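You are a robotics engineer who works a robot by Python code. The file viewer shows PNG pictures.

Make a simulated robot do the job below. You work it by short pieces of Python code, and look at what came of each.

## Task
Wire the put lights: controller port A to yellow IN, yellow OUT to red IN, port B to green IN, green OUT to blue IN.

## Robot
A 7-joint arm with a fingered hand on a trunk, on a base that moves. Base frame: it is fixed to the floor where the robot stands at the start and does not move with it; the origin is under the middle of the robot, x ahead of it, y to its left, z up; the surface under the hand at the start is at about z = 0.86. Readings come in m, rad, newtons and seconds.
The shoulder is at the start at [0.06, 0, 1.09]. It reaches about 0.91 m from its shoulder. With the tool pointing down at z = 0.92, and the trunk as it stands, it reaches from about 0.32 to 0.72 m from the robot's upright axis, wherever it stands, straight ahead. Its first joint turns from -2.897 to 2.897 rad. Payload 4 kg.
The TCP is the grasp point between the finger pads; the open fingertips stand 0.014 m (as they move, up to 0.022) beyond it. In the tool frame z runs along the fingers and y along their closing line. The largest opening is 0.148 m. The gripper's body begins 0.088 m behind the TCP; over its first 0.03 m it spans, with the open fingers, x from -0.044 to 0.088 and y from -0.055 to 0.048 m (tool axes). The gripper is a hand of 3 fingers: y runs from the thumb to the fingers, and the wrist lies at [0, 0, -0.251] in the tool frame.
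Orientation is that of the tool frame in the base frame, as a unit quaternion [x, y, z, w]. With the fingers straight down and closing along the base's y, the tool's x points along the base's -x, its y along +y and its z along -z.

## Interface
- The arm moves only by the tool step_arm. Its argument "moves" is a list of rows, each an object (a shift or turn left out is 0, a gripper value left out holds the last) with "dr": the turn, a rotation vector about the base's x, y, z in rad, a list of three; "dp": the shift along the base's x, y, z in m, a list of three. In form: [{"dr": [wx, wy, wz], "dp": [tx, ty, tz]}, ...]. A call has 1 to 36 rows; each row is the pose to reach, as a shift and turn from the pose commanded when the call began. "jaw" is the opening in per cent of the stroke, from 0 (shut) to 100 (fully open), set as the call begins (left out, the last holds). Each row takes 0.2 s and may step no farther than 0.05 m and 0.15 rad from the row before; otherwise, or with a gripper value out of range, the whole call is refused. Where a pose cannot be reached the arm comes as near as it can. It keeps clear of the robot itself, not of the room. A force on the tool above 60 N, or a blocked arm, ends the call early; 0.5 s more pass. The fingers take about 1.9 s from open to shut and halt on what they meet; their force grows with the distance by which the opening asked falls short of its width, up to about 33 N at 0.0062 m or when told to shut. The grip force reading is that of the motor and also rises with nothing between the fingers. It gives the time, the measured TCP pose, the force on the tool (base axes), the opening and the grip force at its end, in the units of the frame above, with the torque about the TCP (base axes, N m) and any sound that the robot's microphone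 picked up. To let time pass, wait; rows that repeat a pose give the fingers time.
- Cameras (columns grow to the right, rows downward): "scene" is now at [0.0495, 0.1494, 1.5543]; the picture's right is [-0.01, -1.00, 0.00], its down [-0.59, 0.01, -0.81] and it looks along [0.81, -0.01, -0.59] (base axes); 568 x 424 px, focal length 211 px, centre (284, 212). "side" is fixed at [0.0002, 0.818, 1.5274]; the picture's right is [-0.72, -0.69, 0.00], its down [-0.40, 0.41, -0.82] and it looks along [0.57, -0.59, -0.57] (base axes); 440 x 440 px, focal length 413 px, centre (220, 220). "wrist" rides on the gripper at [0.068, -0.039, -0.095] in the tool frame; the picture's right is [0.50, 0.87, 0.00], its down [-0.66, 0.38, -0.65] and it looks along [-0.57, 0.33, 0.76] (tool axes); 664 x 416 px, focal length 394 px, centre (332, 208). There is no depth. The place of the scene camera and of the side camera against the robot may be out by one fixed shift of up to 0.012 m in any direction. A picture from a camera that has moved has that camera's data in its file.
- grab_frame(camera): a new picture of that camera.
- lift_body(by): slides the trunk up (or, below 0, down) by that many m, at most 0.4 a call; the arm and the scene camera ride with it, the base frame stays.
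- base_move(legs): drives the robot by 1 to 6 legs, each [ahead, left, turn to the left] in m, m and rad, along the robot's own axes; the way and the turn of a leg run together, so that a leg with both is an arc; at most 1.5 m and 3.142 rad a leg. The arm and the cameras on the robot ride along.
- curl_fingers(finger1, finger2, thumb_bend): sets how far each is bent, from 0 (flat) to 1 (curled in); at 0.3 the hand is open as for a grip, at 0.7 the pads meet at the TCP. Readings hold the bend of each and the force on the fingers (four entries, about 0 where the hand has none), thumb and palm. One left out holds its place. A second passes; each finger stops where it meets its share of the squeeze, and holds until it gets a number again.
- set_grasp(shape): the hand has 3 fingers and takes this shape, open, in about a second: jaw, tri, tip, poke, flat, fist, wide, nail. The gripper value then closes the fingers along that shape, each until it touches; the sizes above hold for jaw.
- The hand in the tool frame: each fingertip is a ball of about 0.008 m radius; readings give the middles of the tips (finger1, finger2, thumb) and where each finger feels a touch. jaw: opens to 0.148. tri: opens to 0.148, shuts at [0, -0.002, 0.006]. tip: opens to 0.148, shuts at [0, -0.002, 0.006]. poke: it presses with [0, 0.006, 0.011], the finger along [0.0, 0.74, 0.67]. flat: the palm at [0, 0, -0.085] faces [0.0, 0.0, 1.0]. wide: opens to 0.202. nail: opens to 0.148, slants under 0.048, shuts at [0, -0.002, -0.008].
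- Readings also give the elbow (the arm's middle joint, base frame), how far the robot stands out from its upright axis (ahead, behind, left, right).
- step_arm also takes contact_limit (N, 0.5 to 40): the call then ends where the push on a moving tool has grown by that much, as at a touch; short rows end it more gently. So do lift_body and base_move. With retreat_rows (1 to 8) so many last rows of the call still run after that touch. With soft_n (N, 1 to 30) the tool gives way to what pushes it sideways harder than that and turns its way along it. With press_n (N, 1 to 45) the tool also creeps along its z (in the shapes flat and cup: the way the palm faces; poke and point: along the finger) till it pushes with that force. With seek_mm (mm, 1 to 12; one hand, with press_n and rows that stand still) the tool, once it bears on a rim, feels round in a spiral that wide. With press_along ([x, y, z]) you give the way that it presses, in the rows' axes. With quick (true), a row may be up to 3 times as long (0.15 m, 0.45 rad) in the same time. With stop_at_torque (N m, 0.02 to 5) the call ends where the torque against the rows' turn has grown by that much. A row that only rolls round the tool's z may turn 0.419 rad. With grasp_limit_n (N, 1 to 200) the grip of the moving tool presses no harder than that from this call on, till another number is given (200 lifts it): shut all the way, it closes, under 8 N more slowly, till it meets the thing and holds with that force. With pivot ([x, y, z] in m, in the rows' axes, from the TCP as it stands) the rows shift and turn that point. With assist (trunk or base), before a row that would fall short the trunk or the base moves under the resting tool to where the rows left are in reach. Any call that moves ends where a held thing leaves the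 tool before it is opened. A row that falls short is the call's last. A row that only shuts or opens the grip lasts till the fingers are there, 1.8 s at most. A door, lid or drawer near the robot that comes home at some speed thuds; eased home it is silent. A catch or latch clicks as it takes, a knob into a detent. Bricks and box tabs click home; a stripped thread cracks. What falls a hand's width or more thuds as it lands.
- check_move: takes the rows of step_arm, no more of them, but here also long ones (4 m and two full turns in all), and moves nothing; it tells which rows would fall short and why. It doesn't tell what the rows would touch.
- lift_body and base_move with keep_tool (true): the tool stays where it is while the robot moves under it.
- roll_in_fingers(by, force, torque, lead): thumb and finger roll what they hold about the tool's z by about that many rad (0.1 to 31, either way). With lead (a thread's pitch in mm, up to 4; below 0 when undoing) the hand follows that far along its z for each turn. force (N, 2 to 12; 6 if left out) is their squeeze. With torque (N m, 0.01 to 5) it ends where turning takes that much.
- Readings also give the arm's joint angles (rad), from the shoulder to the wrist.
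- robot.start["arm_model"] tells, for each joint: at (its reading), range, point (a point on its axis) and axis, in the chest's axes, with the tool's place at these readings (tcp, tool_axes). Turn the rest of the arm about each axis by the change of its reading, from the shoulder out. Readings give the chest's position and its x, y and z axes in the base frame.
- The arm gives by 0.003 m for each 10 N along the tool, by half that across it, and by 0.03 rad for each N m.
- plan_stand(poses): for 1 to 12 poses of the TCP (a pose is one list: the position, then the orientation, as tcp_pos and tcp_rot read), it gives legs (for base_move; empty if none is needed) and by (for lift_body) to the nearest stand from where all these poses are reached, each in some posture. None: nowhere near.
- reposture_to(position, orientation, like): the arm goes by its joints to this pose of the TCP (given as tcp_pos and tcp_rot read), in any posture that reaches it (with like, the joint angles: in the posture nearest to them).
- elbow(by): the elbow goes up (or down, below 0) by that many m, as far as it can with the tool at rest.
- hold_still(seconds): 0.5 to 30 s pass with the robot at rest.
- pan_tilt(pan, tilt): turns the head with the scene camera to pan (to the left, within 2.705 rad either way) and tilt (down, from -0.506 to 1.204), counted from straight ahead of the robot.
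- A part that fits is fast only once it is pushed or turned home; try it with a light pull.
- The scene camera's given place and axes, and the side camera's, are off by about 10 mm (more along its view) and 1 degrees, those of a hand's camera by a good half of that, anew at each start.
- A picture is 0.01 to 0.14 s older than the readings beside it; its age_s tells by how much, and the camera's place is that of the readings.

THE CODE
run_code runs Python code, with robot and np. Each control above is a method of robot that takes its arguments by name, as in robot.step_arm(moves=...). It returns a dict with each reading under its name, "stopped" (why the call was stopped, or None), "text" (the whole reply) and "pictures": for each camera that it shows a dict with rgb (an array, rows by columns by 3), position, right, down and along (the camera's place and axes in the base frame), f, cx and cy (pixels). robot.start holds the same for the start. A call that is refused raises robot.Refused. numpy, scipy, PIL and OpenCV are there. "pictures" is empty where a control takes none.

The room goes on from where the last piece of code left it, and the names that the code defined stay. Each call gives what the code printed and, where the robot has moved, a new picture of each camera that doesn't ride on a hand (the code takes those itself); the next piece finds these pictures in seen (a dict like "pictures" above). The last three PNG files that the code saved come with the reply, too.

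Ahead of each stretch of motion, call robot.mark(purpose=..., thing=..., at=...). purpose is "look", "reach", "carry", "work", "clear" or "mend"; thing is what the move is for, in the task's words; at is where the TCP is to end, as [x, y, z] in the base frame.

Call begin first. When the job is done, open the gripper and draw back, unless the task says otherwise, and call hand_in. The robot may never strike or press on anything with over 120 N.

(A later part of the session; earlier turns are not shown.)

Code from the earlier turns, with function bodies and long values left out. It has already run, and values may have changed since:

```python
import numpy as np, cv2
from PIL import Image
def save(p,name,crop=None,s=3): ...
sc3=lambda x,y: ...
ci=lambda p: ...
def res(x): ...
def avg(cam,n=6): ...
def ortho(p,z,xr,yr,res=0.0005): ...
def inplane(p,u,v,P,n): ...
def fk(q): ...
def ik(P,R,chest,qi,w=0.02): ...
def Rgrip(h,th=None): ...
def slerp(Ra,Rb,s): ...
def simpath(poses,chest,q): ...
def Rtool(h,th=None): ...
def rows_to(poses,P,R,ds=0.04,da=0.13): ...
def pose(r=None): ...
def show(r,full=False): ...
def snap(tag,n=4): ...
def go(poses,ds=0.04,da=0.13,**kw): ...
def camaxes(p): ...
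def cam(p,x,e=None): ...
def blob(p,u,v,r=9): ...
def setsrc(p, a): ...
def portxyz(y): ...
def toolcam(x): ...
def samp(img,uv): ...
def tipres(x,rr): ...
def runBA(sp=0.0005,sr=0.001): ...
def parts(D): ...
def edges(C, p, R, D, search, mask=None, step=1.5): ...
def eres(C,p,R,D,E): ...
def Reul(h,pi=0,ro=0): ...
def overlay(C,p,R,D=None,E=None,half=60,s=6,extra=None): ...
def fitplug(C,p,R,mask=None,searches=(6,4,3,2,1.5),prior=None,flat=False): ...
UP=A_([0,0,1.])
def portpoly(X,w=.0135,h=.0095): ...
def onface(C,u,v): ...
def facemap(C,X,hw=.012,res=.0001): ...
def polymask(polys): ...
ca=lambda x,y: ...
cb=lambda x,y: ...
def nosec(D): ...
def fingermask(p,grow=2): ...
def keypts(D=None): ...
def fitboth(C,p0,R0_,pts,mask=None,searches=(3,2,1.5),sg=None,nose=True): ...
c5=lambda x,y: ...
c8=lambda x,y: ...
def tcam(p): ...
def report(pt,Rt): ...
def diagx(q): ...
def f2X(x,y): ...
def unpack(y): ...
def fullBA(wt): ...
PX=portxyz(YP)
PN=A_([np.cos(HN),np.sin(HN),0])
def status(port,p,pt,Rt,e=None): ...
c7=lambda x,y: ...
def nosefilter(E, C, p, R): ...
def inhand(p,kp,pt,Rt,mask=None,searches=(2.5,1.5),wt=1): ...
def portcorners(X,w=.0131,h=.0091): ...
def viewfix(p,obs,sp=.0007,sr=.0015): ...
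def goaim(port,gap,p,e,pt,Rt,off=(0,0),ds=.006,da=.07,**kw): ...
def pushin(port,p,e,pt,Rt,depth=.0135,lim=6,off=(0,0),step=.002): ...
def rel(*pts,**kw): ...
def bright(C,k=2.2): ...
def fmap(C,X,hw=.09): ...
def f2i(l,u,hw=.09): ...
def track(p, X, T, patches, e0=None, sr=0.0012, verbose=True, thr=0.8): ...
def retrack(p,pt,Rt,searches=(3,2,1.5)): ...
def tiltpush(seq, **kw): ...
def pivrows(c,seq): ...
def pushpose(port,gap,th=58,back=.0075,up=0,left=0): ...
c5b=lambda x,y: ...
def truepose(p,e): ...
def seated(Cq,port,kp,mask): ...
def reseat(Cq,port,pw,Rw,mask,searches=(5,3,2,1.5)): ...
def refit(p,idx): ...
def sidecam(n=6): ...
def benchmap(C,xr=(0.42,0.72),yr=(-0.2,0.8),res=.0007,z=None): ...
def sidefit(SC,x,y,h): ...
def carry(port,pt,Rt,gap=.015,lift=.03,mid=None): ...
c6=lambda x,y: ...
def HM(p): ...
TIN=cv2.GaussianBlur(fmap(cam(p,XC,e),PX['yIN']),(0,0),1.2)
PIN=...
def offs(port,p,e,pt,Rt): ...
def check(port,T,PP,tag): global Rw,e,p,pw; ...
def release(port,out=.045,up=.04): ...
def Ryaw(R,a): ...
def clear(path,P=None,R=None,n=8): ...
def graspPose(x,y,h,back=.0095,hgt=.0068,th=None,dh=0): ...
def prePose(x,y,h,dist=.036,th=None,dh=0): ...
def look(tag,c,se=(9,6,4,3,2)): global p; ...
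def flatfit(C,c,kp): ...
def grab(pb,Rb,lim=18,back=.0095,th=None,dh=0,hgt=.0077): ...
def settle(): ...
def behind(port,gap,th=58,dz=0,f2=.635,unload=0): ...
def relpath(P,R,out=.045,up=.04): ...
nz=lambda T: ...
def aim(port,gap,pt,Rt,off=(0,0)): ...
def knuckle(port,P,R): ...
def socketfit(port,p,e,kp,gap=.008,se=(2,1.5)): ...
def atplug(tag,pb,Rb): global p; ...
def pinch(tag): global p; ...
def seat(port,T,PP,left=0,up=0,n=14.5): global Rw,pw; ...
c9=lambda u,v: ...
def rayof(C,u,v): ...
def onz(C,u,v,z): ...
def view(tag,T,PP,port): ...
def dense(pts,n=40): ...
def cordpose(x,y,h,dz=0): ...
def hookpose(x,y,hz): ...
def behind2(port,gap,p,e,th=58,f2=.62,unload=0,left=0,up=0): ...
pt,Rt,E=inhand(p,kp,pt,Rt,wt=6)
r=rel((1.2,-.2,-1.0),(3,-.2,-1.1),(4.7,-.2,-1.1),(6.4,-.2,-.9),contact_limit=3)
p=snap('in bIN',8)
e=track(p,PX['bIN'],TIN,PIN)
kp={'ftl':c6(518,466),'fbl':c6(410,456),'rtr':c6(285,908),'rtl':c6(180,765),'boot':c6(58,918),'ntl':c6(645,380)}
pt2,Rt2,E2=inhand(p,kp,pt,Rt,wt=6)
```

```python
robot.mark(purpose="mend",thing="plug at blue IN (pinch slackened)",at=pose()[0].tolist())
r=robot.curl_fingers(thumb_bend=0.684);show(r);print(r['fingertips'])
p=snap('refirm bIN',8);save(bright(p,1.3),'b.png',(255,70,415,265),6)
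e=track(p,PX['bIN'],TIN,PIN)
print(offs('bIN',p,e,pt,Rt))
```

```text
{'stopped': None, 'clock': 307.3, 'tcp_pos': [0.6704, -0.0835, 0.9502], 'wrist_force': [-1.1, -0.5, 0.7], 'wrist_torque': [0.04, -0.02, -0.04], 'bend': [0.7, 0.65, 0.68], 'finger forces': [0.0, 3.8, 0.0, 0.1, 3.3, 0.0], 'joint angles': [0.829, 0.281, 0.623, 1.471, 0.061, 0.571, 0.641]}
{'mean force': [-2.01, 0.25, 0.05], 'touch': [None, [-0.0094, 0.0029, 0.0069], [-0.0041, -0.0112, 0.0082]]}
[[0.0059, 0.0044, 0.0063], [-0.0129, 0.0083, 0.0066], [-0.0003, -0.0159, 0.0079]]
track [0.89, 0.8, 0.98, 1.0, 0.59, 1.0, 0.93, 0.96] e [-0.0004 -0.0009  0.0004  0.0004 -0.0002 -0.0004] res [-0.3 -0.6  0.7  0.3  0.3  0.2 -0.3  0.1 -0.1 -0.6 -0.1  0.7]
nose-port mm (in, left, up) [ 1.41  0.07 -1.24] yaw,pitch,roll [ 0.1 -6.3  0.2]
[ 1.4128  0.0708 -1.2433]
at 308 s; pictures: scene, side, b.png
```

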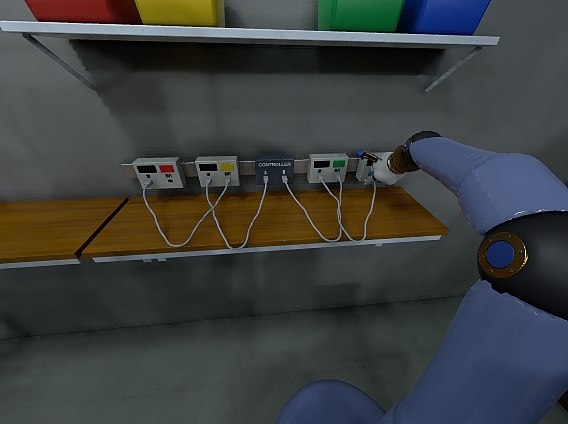

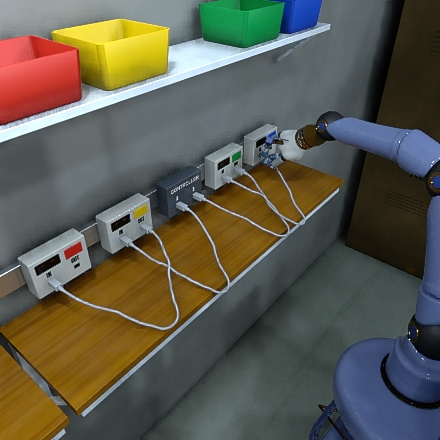

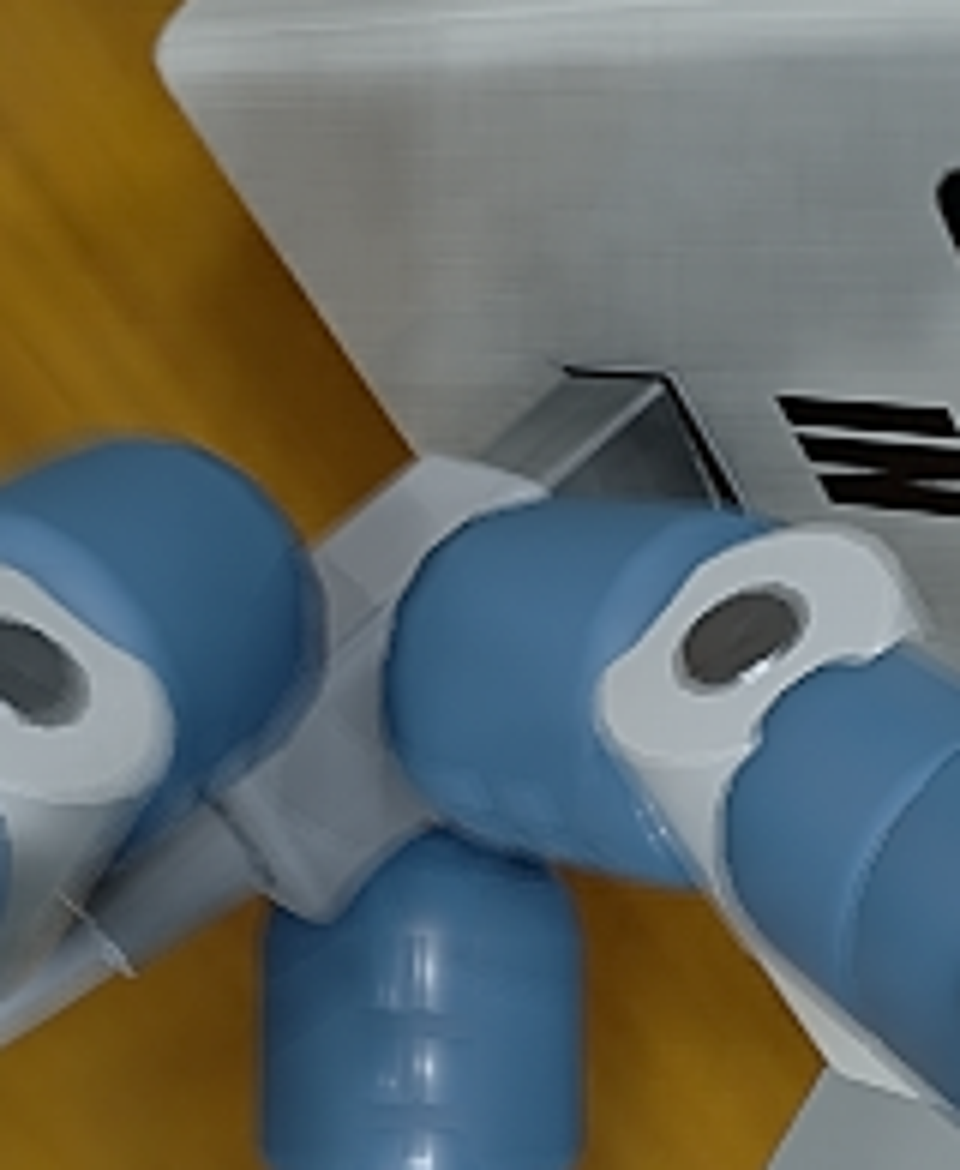

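```python
print(settle());p=snap('refirm bIN b',8);save(bright(p,1.3),'b.png',(255,70,415,265),6)
e=track(p,PX['bIN'],TIN,PIN)
print(r['text'])
```

```text
0
track [0.87, 0.87, 0.96, 1.0, 0.52, 0.94, 0.93, 0.97] e [-0.0003 -0.0011  0.0007  0.0013 -0.0004 -0.0007] res [-0.9 -1.5  0.9  0.4  0.4  0.4 -2.2  0.5  0.5 -0.6  0.5  0.5]
clock: 307.3
tcp_pos: [0.6704, -0.0835, 0.9502]
tcp_rot: [0.864, 0.265, 0.404, 0.143]
wrist_force: [-1.1, -0.5, 0.7]
mean force: [-2.01, 0.25, 0.05]
wrist_torque: [0.04, -0.02, -0.04]
finger_gap: 0.0055
finger_force: 3.2
shape: fingers
bend: [0.7, 0.65, 0.68]
finger forces: [0.0, 3.8, 0.0, 0.1, 3.3, 0.0]
fingertips: [[0.0059, 0.0044, 0.0063], [-0.0129, 0.0083, 0.0066], [-0.0003, -0.0159, 0.0079]]
touch: [-, [-0.0094, 0.0029, 0.0069], [-0.0041, -0.0112, 0.0082]]
joint angles: [0.829, 0.281, 0.623, 1.471, 0.061, 0.571, 0.641]
elbow: [0.1614, -0.0046, 1.1152]
trunk travel left (down, up): [-0.235, 0.355]
robot x, y, heading: [0.0024, 0.0756, -0.002]
stands out: [0.69, 0.285, 0.329, 0.299]
chest position: [0.0005, 0.0731, 0.8001]
chest axes: [[1.0, 0.0004, 0.0], [-0.0004, 1.0, 0.0], [0.0, 0.0, 1.0]]
head pan, tilt: [-0.014, 0.628]
at 308 s; pictures: b.png
```

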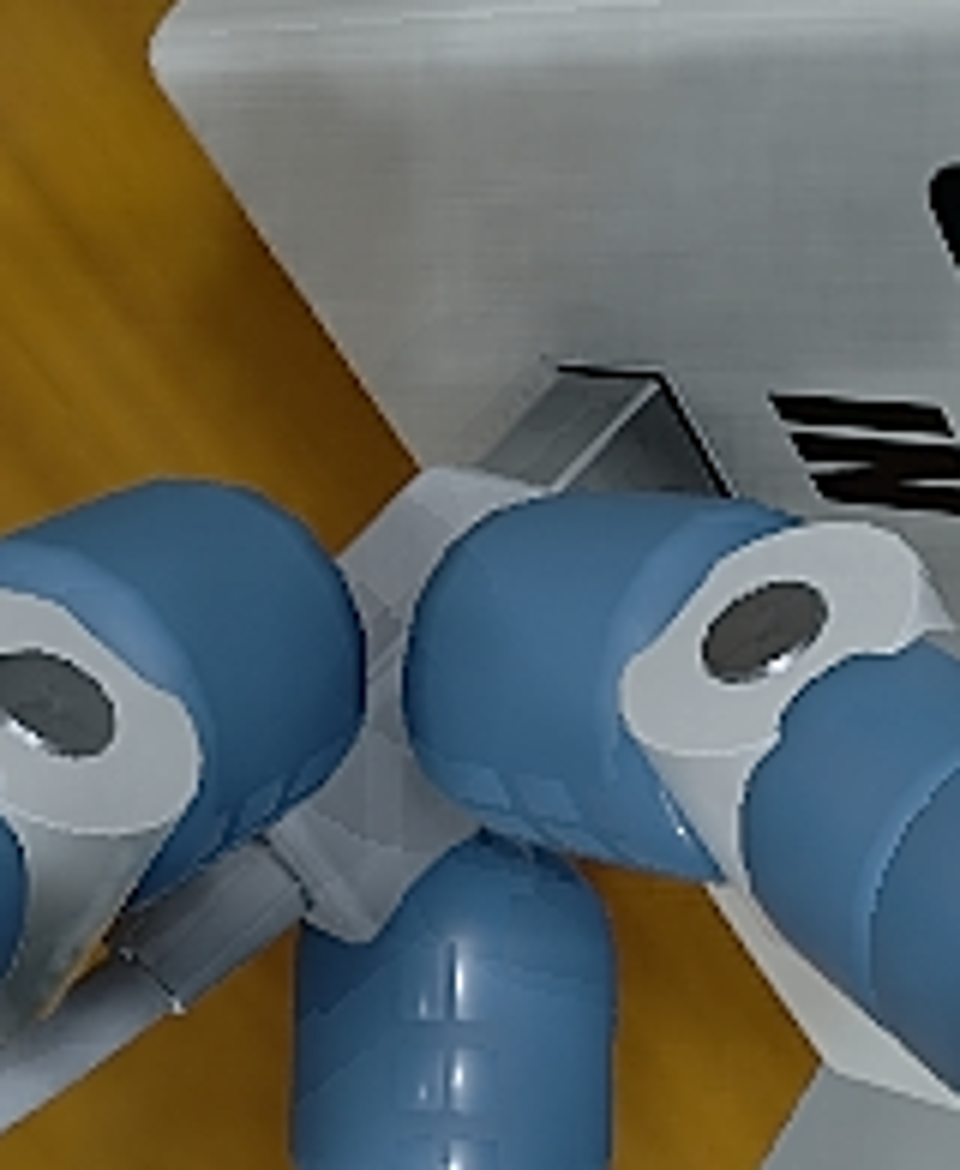

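```python
kp={'fbl':c6(424,468),'rtr':c6(362,944),'boot':c6(142,980),'ntl':c6(662,378)}
pw,Rw=socketfit('bIN',p,e,kp,gap=.0105)
print(knuckle('bIN',*truepose(p,e))+3)
```

```text
[ 1.4 -0.3  0.8  0.7 -0.5 -1.1 -1.4  0.6]
nose in,left,up [-0.4  0.  -0. ] ypr [-4.6127 -6.8815 -1.7332]
plug in V [0.002  0.0016 0.0138] yaw,pitch,roll deg [ -2.1689 -14.0719   3.5671] nose V [ 0.0029 -0.0162  0.031 ]
  tip in plug frame [0.0012 0.0018 0.0115]
  tip in plug frame [-0.0084 -0.0119  0.002 ]
  tip in plug frame [-0.0094  0.0152 -0.0012]
  touch [-0.0082 -0.0055  0.0017]
  touch [-0.0096  0.0092 -0.0017]
11.3
at 308 s; pictures: a.png
```

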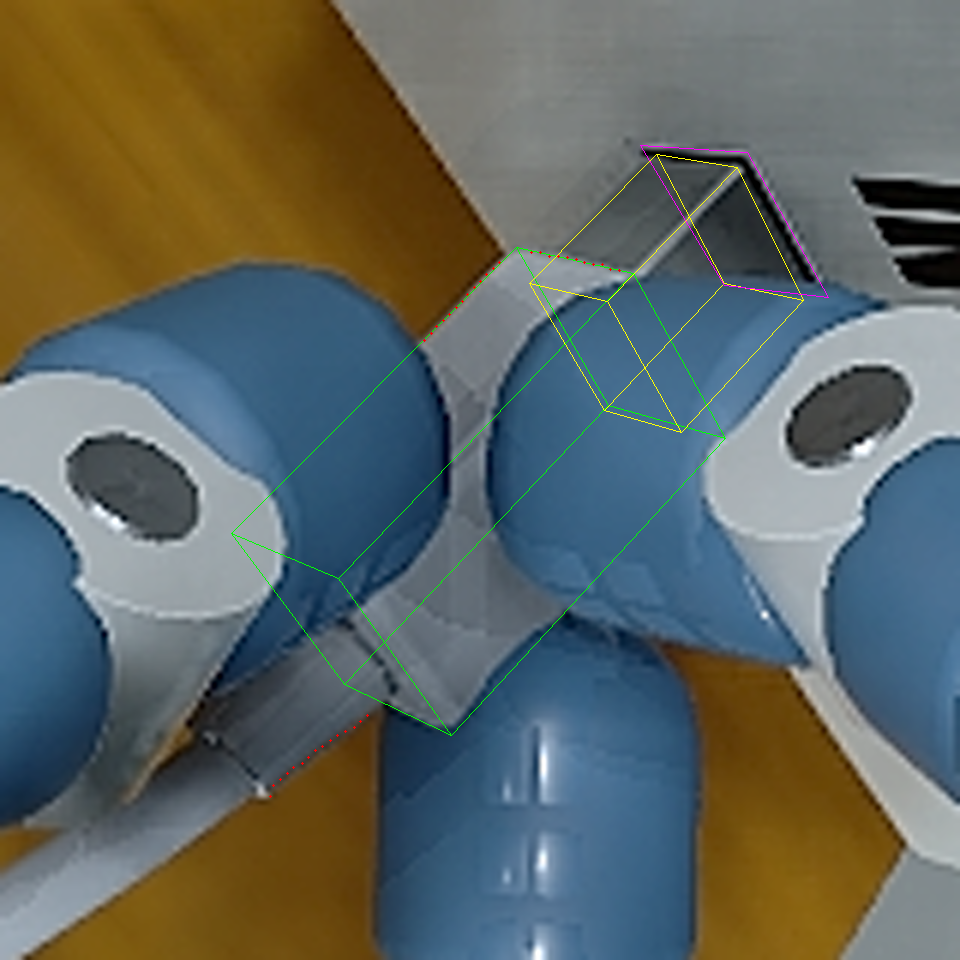

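```python
robot.mark(purpose="work",thing="plug into blue IN",at=(pose()[0]+PN*.008+UP*.003).tolist())
r=tiltpush([(1,-.6,.4,0),(2,-1.3,1.1,0),(3,-1.9,1.9,0),(3.8,-2.2,2.6,0)],contact_limit=4.5);print(r['fingertips'])
print(settle());p=snap('in bIN2',8);save(bright(p,1.3),'b.png',(255,70,415,265),6)
e=track(p,PX['bIN'],TIN,PIN)
print(knuckle('bIN',*truepose(p,e))+3)
```

```text
{'stopped': None, 'clock': 309.8, 'tcp_pos': [0.6726, -0.0855, 0.9544], 'wrist_force': [-3.0, -0.3, -0.6], 'wrist_torque': [0.01, 0.05, 0.01], 'bend': [0.7, 0.65, 0.68], 'finger forces': [0.0, 4.1, 0.0, 0.0, 3.6, 0.0], 'joint angles': [0.819, 0.295, 0.614, 1.445, 0.051, 0.586, 0.648]}
{'touch': [None, [-0.0096, 0.0027, 0.0069], [-0.0031, -0.0105, 0.0088]], "joints allow a turn about the tool's z of": [2.618, -4.363]}
[[0.0068, 0.0042, 0.0065], [-0.0129, 0.0083, 0.0066], [-0.0003, -0.0159, 0.0079]]
0
track [0.78, 0.91, 0.89, 0.99, 0.21, 0.47, 0.8, 0.95] e [ 0.0007 -0.0018 -0.0004  0.0004 -0.0001 -0.0002] res [ 0.2 -0.4  0.5  0.1 -0.7  0.3]
8.2
at 310 s; pictures: scene, side, b.png
```

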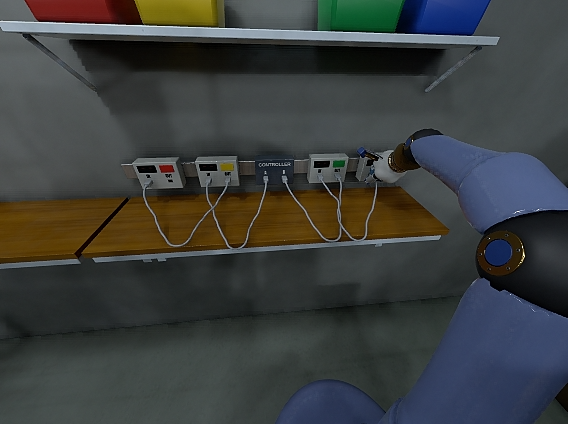

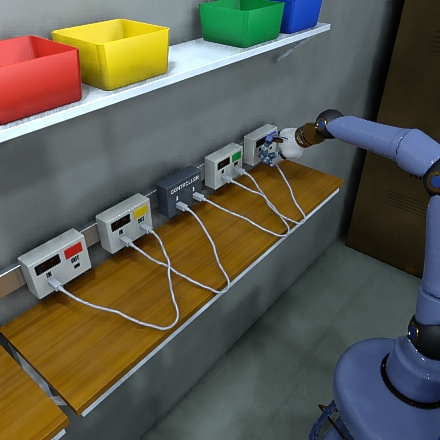

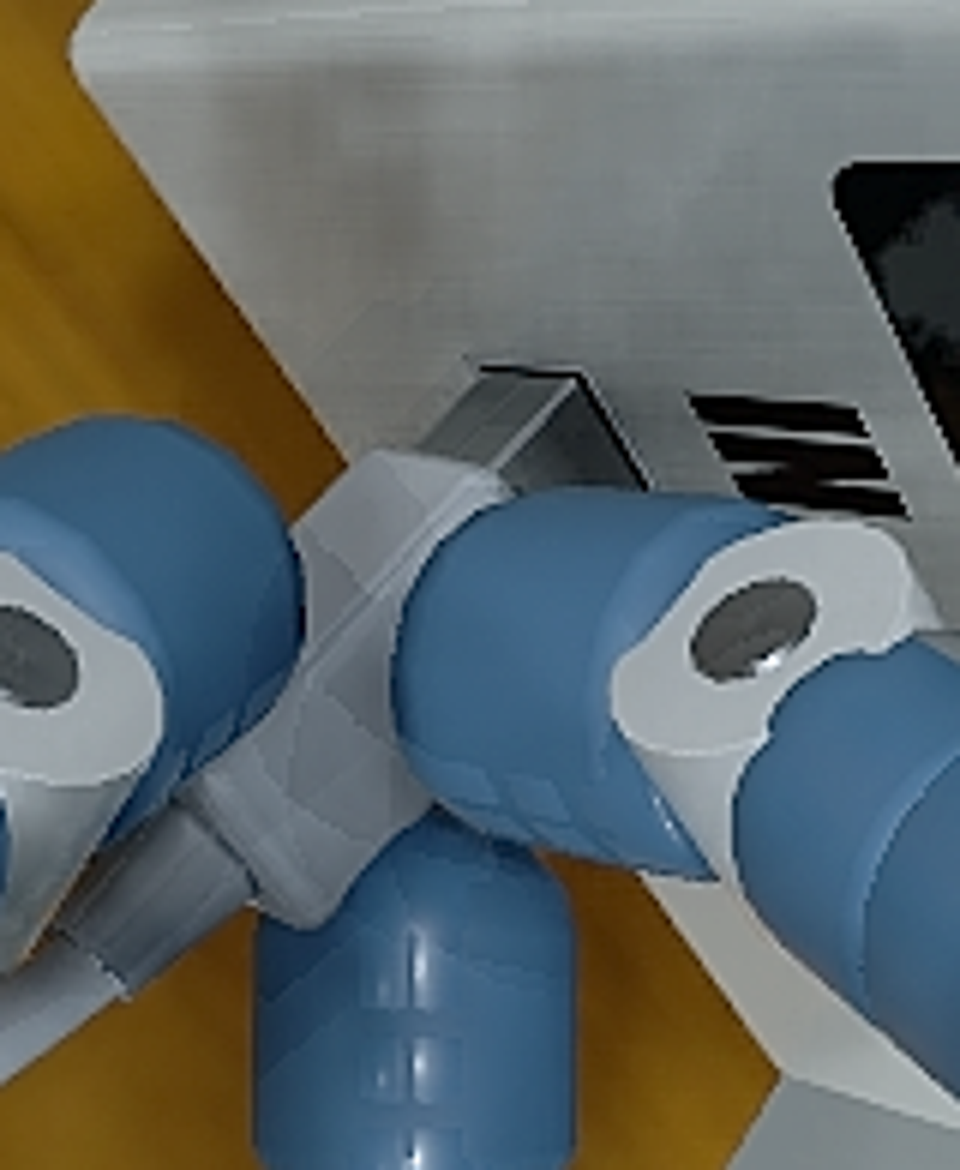

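```python
kp={'fbl':c6(378,450),'ftl':c6(492,468),'rtr':c6(312,932),'boot':c6(92,962)}
pw,Rw=socketfit('bIN',p,e,kp,gap=.010)
print(r['text'])
Image.fromarray(np.hstack([np.array(Image.open('a.png'))])).save('a.png')
```

```text
[-0.9 -0.1 -0.3  0.4  0.4 -0.1 -1.2 -0.5]
nose in,left,up [ 1.4 -0.4  0. ] ypr [-5.2053 -4.5958 -1.0929]
plug in V [-0.0009  0.0039  0.0138] yaw,pitch,roll deg [ -2.5717 -11.7972   4.3721] nose V [ 0.0002 -0.0132  0.0317]
  tip in plug frame [ 0.0031 -0.0001  0.0137]
  tip in plug frame [-0.0067 -0.0146  0.0037]
  tip in plug frame [-0.0077  0.0124  0.0002]
  touch [-0.0067 -0.0082  0.0031]
  touch [-0.0066  0.0064  0.0001]
clock: 309.8
tcp_pos: [0.6726, -0.0855, 0.9544]
tcp_rot: [0.864, 0.265, 0.404, 0.143]
wrist_force: [-3.0, -0.3, -0.6]
wrist_torque: [0.01, 0.05, 0.01]
finger_gap: 0.0061
finger_force: 3.7
shape: fingers
bend: [0.7, 0.65, 0.68]
finger forces: [0.0, 4.1, 0.0, 0.0, 3.6, 0.0]
fingertips: [[0.0068, 0.0042, 0.0065], [-0.0129, 0.0083, 0.0066], [-0.0003, -0.0159, 0.0079]]
touch: [-, [-0.0096, 0.0027, 0.0069], [-0.0031, -0.0105, 0.0088]]
joint angles: [0.819, 0.295, 0.614, 1.445, 0.051, 0.586, 0.648]
elbow: [0.1641, -0.0055, 1.1166]
joints allow a turn about the tool's z of: [2.618, -4.363]
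trunk travel left (down, up): [-0.235, 0.355]
robot x, y, heading: [0.0024, 0.0756, -0.002]
stands out: [0.694, 0.285, 0.329, 0.299]
chest position: [0.0004, 0.073, 0.8001]
chest axes: [[1.0, 0.0005, 0.0002], [-0.0005, 1.0, 0.0001], [-0.0002, -0.0001, 1.0]]
head pan, tilt: [-0.014, 0.628]
at 310 s; pictures: a.png
```

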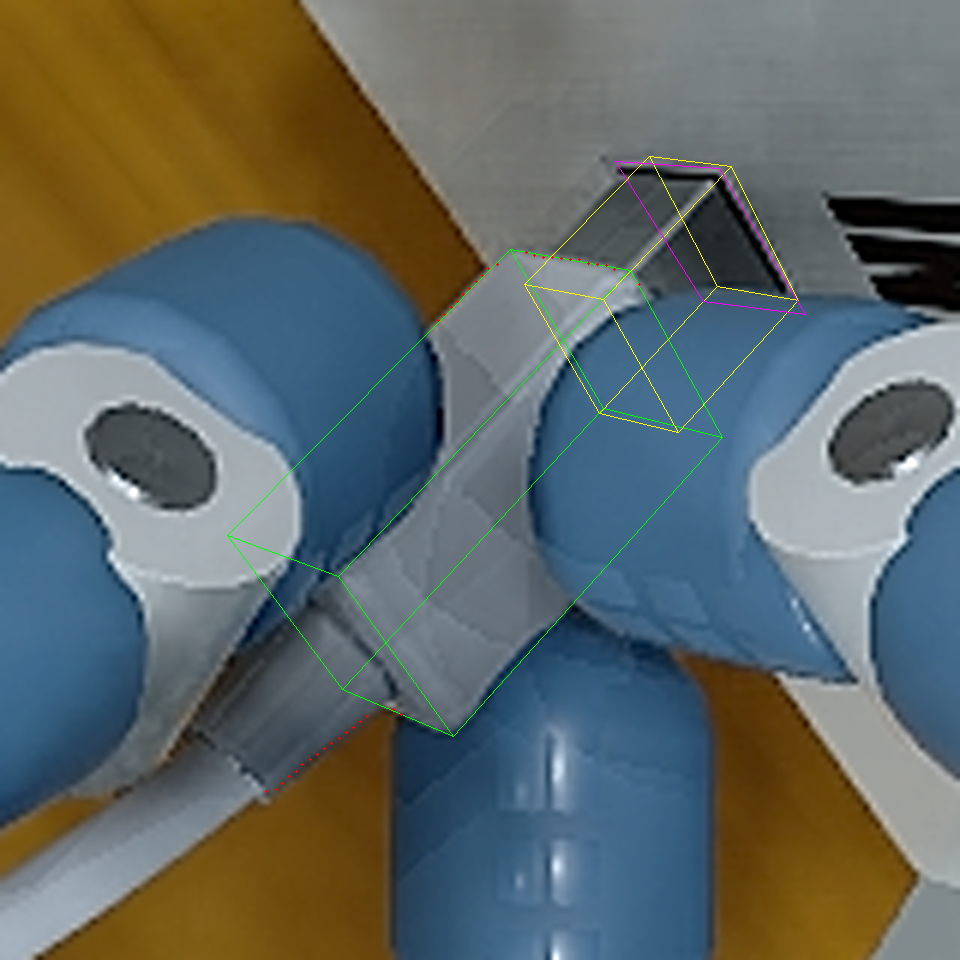

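```python
r=tiltpush([(.3,-.7,.6,1),(.6,-1.4,1.2,2),(1.0,-2.1,1.7,3),(1.5,-2.6,2.1,4),(2.0,-2.8,2.3,5)],contact_limit=3.5);print(r['fingertips'])
print(settle());p=snap('in bIN3',8);save(bright(p,1.3),'b.png',(255,70,415,265),6)
e=track(p,PX['bIN'],TIN,PIN)
print(knuckle('bIN',*truepose(p,e))+3)
```

```text
{'stopped': "stopped in row 5: the force on the tool changed by as much as was asked; the commanded pose now lies on the row's line, as far along as the tool got", 'clock': 311.5, 'tcp_pos': [0.6737, -0.0867, 0.957], 'wrist_force': [-0.7, 0.1, -0.2], 'wrist_torque': [0.03, 0.02, 0.04], 'bend': [0.7, 0.66, 0.67], 'finger forces': [0.1, 4.1, 0.0, 0.0, 4.2, 0.1], 'joint angles': [0.876, 0.272, 0.656, 1.511, 0.124, 0.487, 0.581]}
{'touch': [None, [-0.009, 0.0036, 0.0073], [-0.0033, -0.0092, 0.0071]], "joints allow a turn about the tool's z of": [2.793, -4.363], 'stopped in row 5': "the force on the tool changed by as much as was asked; the commanded pose now lies on the row's line, as far along as the tool got"}
[[0.0068, 0.0042, 0.0065], [-0.012, 0.0085, 0.0065], [-0.0005, -0.0144, 0.0071]]
6
track [0.77, 0.88, 0.9, 0.99, 0.32, 0.6, 0.47, 0.96] e [ 0.0005 -0.0012 -0.0001  0.      0.     -0.0001] res [ 0.4  0.2  0.1  0.  -0.4 -0.1]
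9.6
at 312 s; pictures: scene, side, b.png
```

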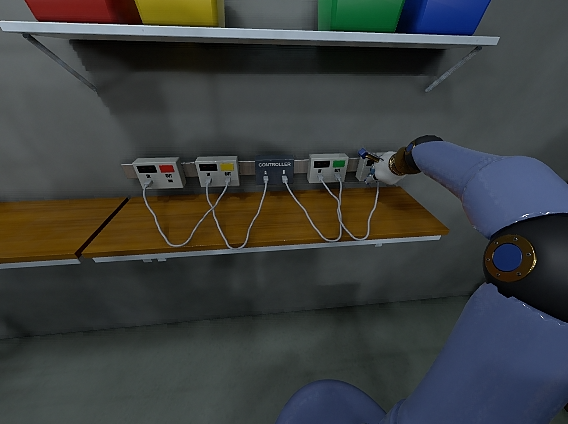

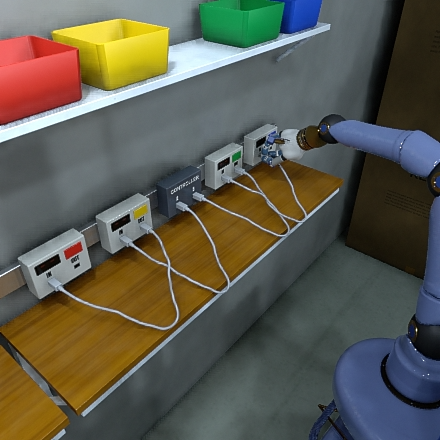

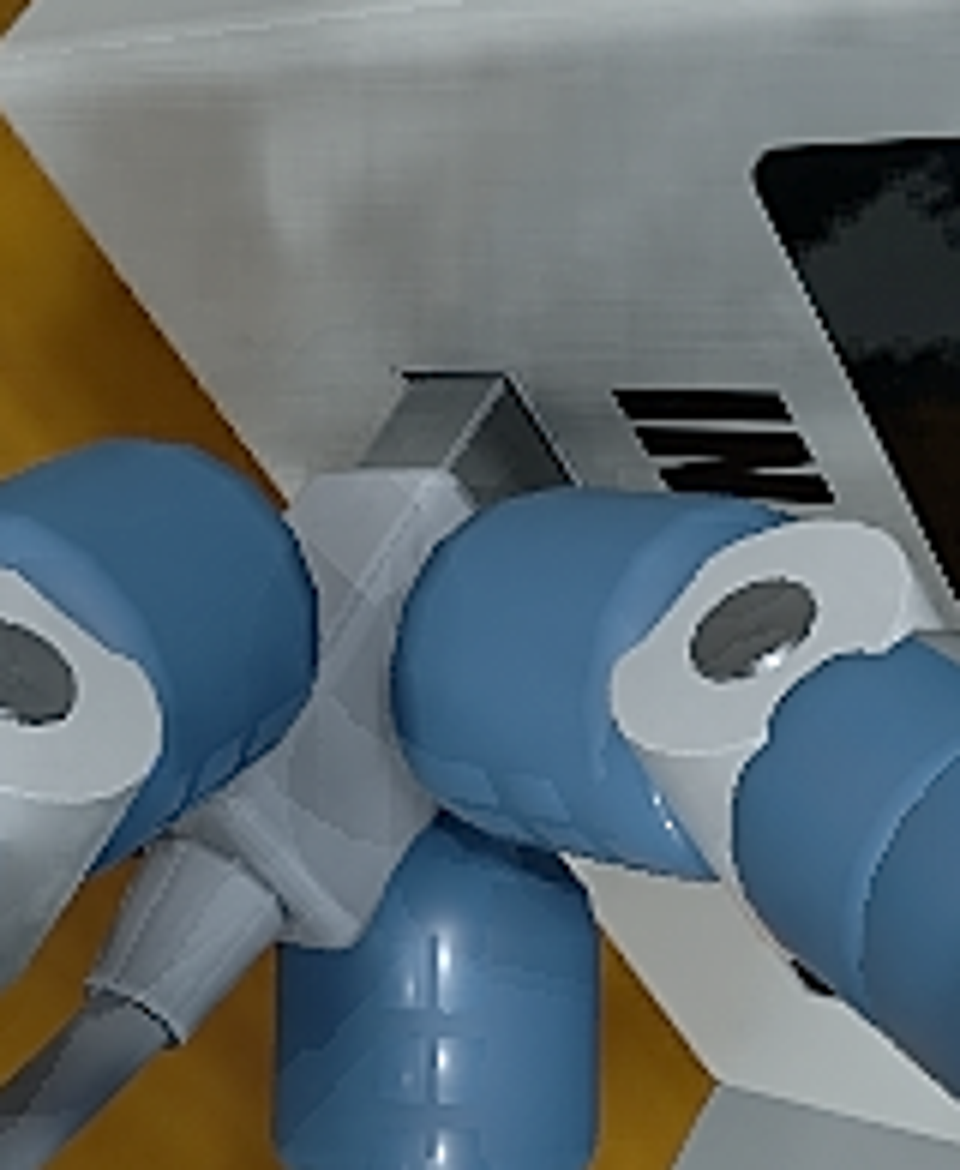

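```python
kp={'fbl':c6(312,476),'ftl':c6(447,468),'rtr':c6(350,950),'boot':c6(132,1012)}
pw,Rw=socketfit('bIN',p,e,kp,gap=.009)
```

```text
[-0.1  0.1 -0.6  0.3  0.3  0.   0.   0.4]
nose in,left,up [ 1.4 -0.   0.1] ypr [-2.2023  3.0587 -2.7465]
plug in V [-0.0007  0.005   0.0125] yaw,pitch,roll deg [ 1.5879 -0.6039  2.2847] nose V [-0.0014 -0.0083  0.0334]
  tip in plug frame [ 0.0019 -0.0004  0.0142]
  tip in plug frame [-0.0061 -0.0138  0.0029]
  tip in plug frame [-0.0057  0.0117  0.0002]
  touch [-0.0052 -0.0081  0.0023]
  touch [-0.0057  0.0058  0.0006]
at 312 s; pictures: a.png
```

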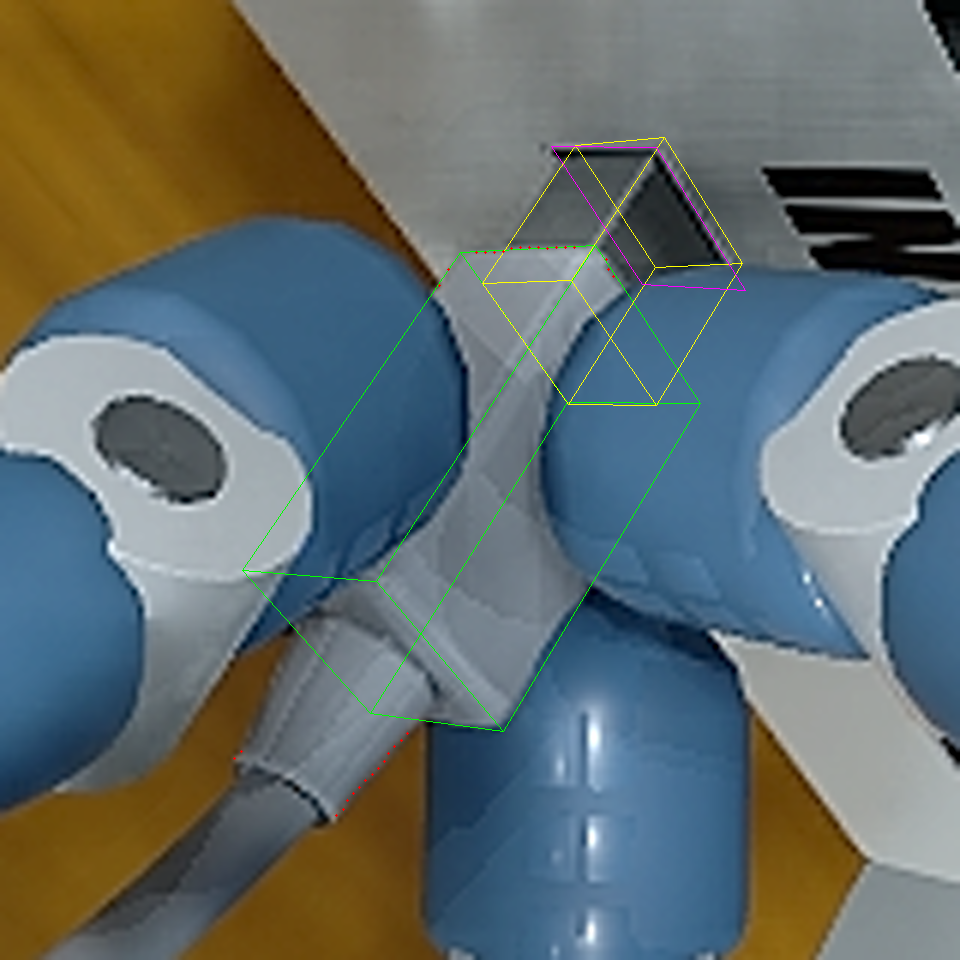

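```python
r=robot.curl_fingers(thumb_bend=0.686);show(r);print(r['fingertips'])
print(settle());p=snap('refirm2 bIN',8);save(bright(p,1.3),'b.png',(255,70,415,265),6)
e=track(p,PX['bIN'],TIN,PIN)
```

```text
{'stopped': None, 'clock': 313.3, 'tcp_pos': [0.674, -0.0874, 0.9557], 'wrist_force': [-0.1, -0.4, -0.5], 'wrist_torque': [-0.02, -0.02, -0.01], 'bend': [0.7, 0.65, 0.66], 'finger forces': [0.0, 6.2, 0.1, 0.1, 5.7, 0.0], 'joint angles': [0.874, 0.276, 0.654, 1.51, 0.122, 0.485, 0.581]}
{'mean force': [-1.65, 1.0, -0.57], 'touch': [None, [-0.0095, 0.0076, 0.0056], [-0.0027, -0.0065, 0.0049]]}
[[0.0068, 0.0042, 0.0065], [-0.0115, 0.0103, 0.0073], [0.0004, -0.0127, 0.0042]]
0
track [0.75, 0.9, 0.9, 0.99, 0.33, 0.59, 0.39, 0.96] e [ 0.001  -0.0014  0.0005  0.0002 -0.0001 -0.0001] res [ 0.3 -0.2  0.2  0.1 -0.4  0.1]
at 314 s; pictures: scene, side, b.png
```

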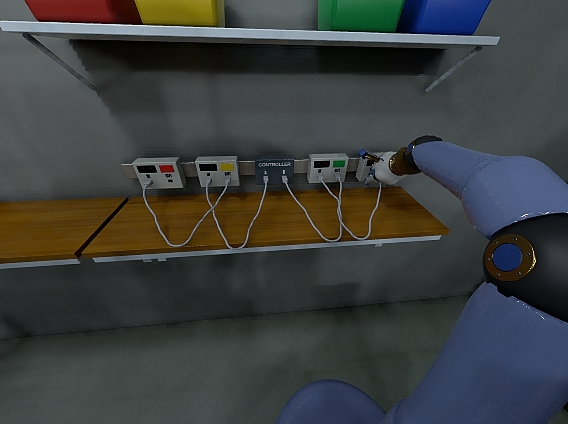

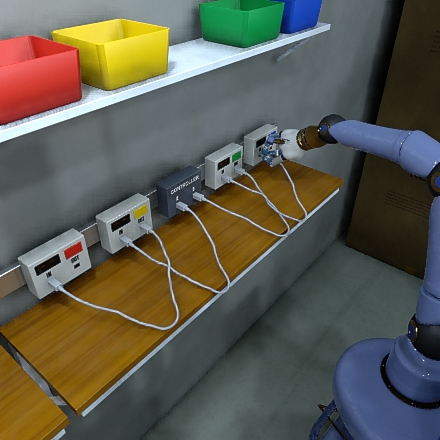

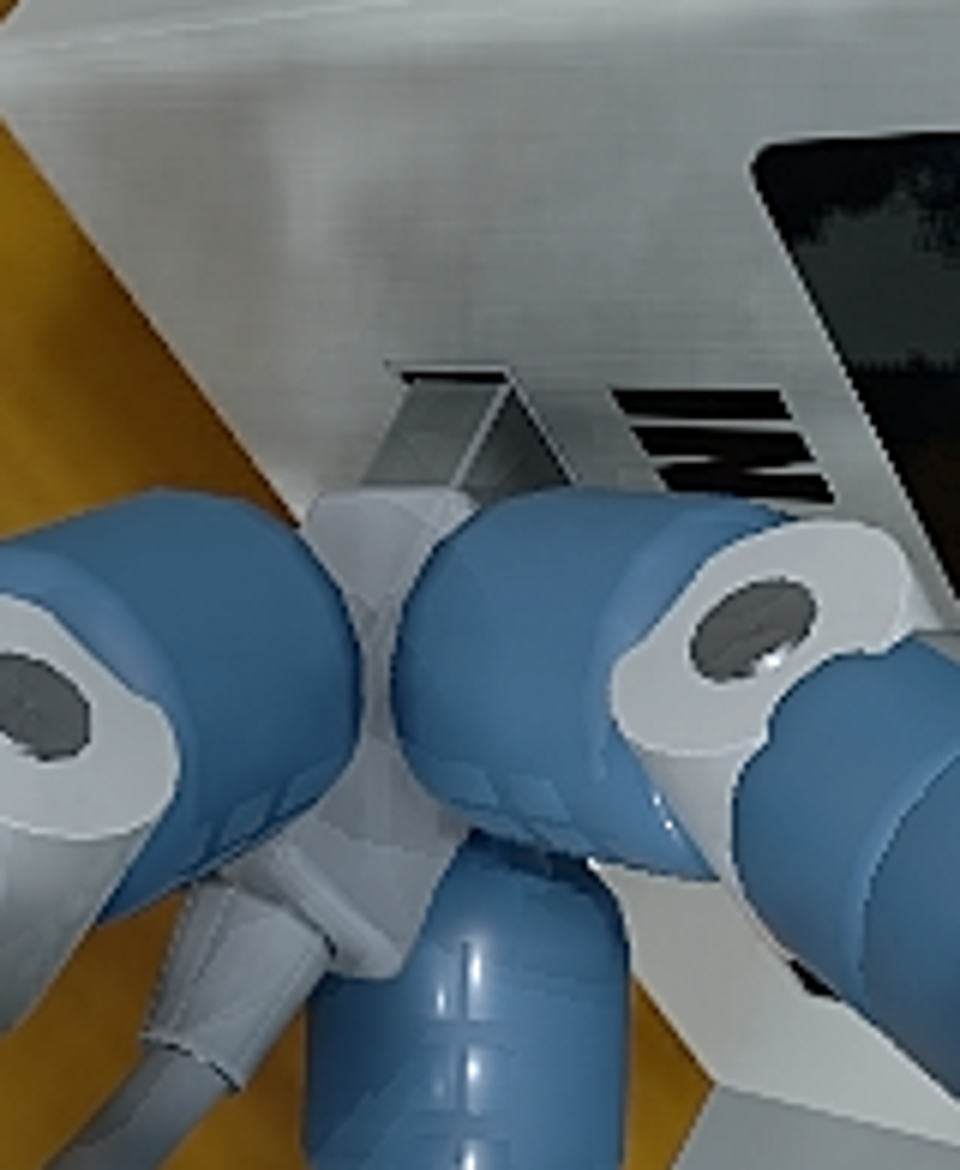

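```python
kp={'fbl':c6(320,494),'ftl':c6(456,488),'rtr':c6(392,982),'boot':c6(187,1058)}
pw,Rw=socketfit('bIN',p,e,kp,gap=.009);print(knuckle('bIN',*truepose(p,e))+3)
```

```text
[-0.7  0.1  0.2  0.1  1.1 -0.4  0.5  1. ]
nose in,left,up [ 1.3 -0.2  0.1] ypr [2.5386 5.6353 0.0418]
plug in V [0.0008 0.004  0.011 ] yaw,pitch,roll deg [6.5353 1.5593 4.8458] nose V [-0.0021 -0.0085  0.0322]
  tip in plug frame [0.0023 0.0013 0.0125]
  tip in plug frame [-0.0051 -0.0133  0.0022]
  tip in plug frame [-0.0054  0.0128  0.0007]
  touch [-0.006  -0.0097  0.0031]
  touch [-0.0054  0.0058  0.0012]
8.9
at 314 s; pictures: a.png
```

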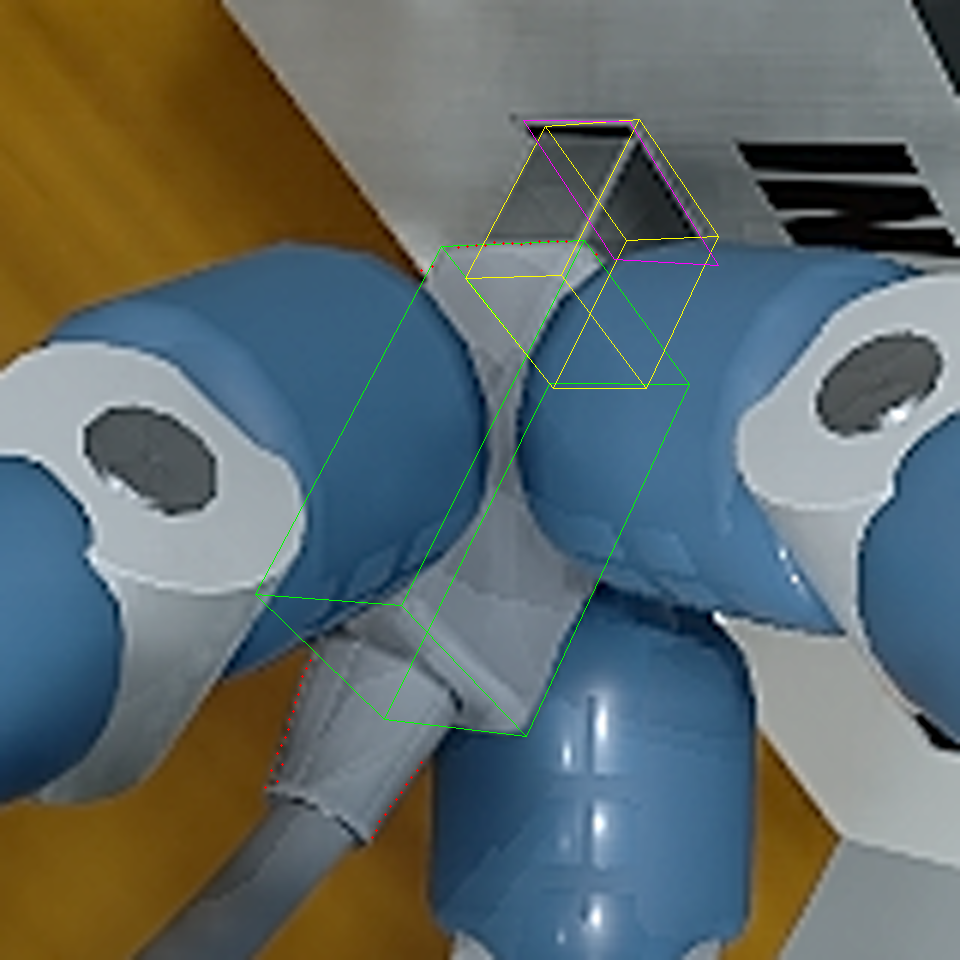

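```python
r=tiltpush([(.6,.4,-1,2),(1.3,.8,-2,4),(2.4,1,-2.7,5),(3.8,1,-2.9,5.5),(5.2,1,-2.9,5.5),(6.6,1,-2.9,5.5),(8,1,-2.9,5.5)],contact_limit=8);print(r['fingertips'])
print(settle());p=snap('in bIN4',8);save(bright(p,1.3),'b.png',(255,70,415,265),6)
e=track(p,PX['bIN'],TIN,PIN,thr=.7)
print(knuckle('bIN',*truepose(p,e))+3)
```

```text
{'stopped': None, 'clock': 318.8, 'tcp_pos': [0.6788, -0.0869, 0.9521], 'wrist_force': [-7.7, -0.4, 0.2], 'wrist_torque': [-0.04, 0.06, -0.07], 'bend': [0.7, 0.64, 0.66], 'finger forces': [0.2, 7.4, 0.0, 0.0, 7.9, 0.1], 'joint angles': [0.962, 0.271, 0.742, 1.604, 0.239, 0.325, 0.469]}
{'touch': [None, [-0.0103, 0.0069, 0.007], [-0.0029, -0.0062, 0.0037]], "joints allow a turn about the tool's z of": [2.967, -4.538]}
[[0.0068, 0.0042, 0.0065], [-0.0129, 0.0122, 0.0076], [-0.0005, -0.0107, 0.0031]]
0
track [0.75, 0.5, 0.48, 0.99, 0.35, 0.42, 0.47, 0.95] e [ 0.0005 -0.0005  0.0016  0.001  -0.0003 -0.0002] res [-0.7 -1.4  1.1  0.4 -0.4  0.6]
7.8
at 319 s; pictures: scene, side, b.png
```

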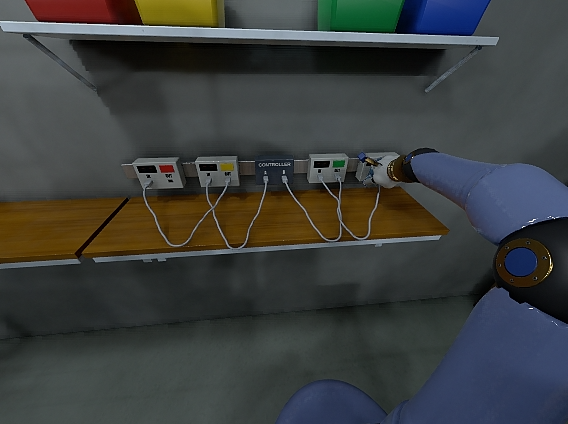

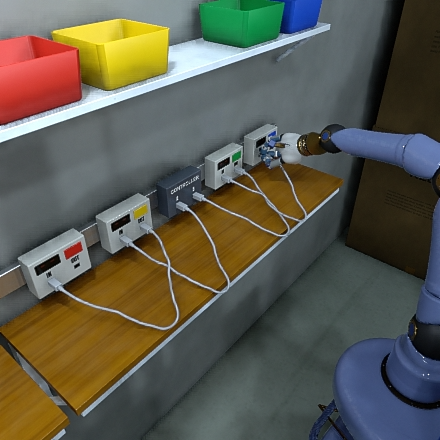

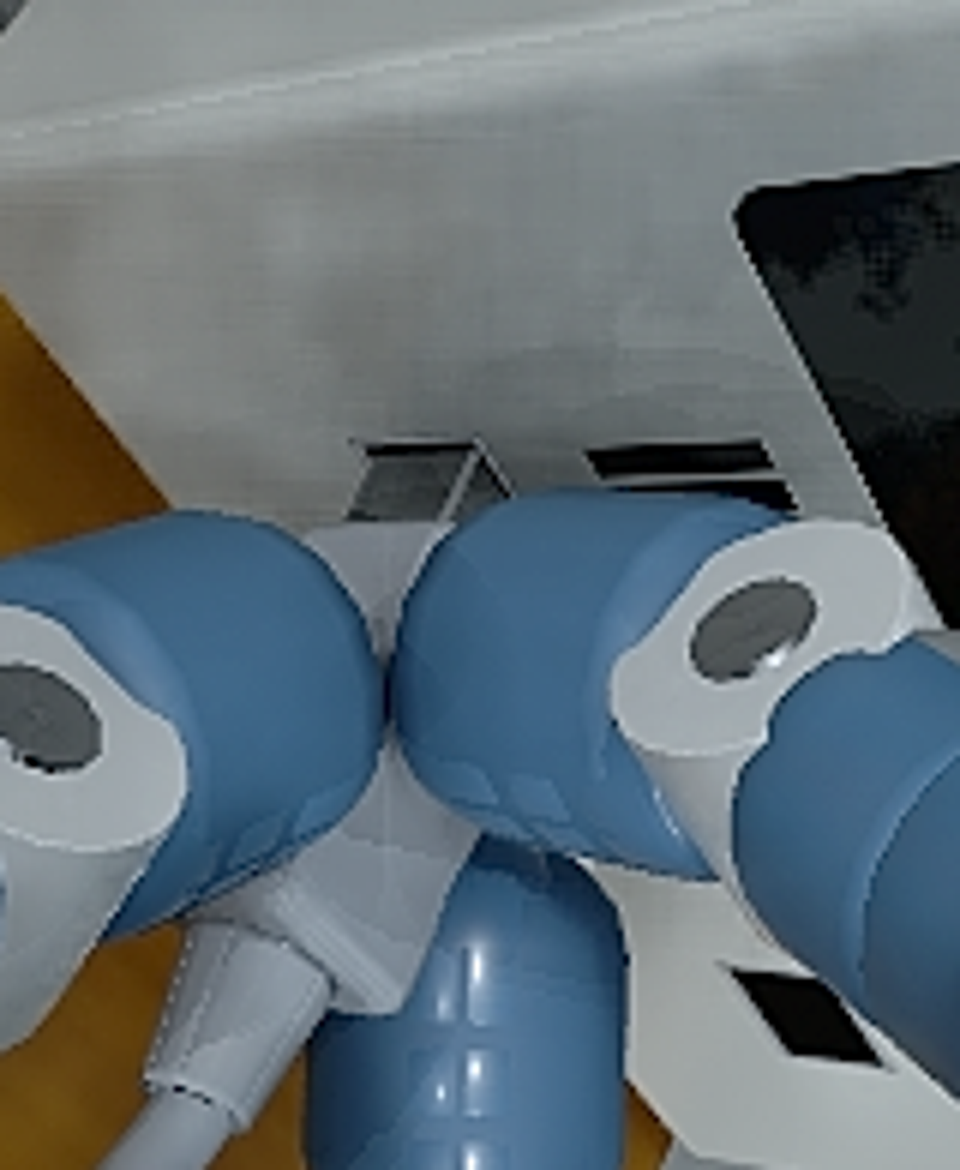

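```python
kp={'ftl':c6(447,523),'rtr':c6(396,1018),'boot':c6(195,1105)}
pw,Rw=socketfit('bIN',p,e,kp,gap=.007);print(knuckle('bIN',*truepose(p,e))+3)
```

```text
[ 0.3 -0.2  0.8 -0.4 -0.1  0. ]
nose in,left,up [4.4 0.  0.1] ypr [2.0704 2.3531 0.4205]
plug in V [0.0016 0.0048 0.0088] yaw,pitch,roll deg [6.4315 3.7792 5.199 ] nose V [-0.0012 -0.0069  0.0306]
  tip in plug frame [0.0041 0.0019 0.0122]
  tip in plug frame [-0.003  -0.0151  0.0016]
  tip in plug frame [-0.0043  0.0113  0.0009]
  touch [-0.003  -0.0092  0.001 ]
  touch [-0.0043  0.0062  0.0012]
7.8
at 319 s; pictures: a.png
```

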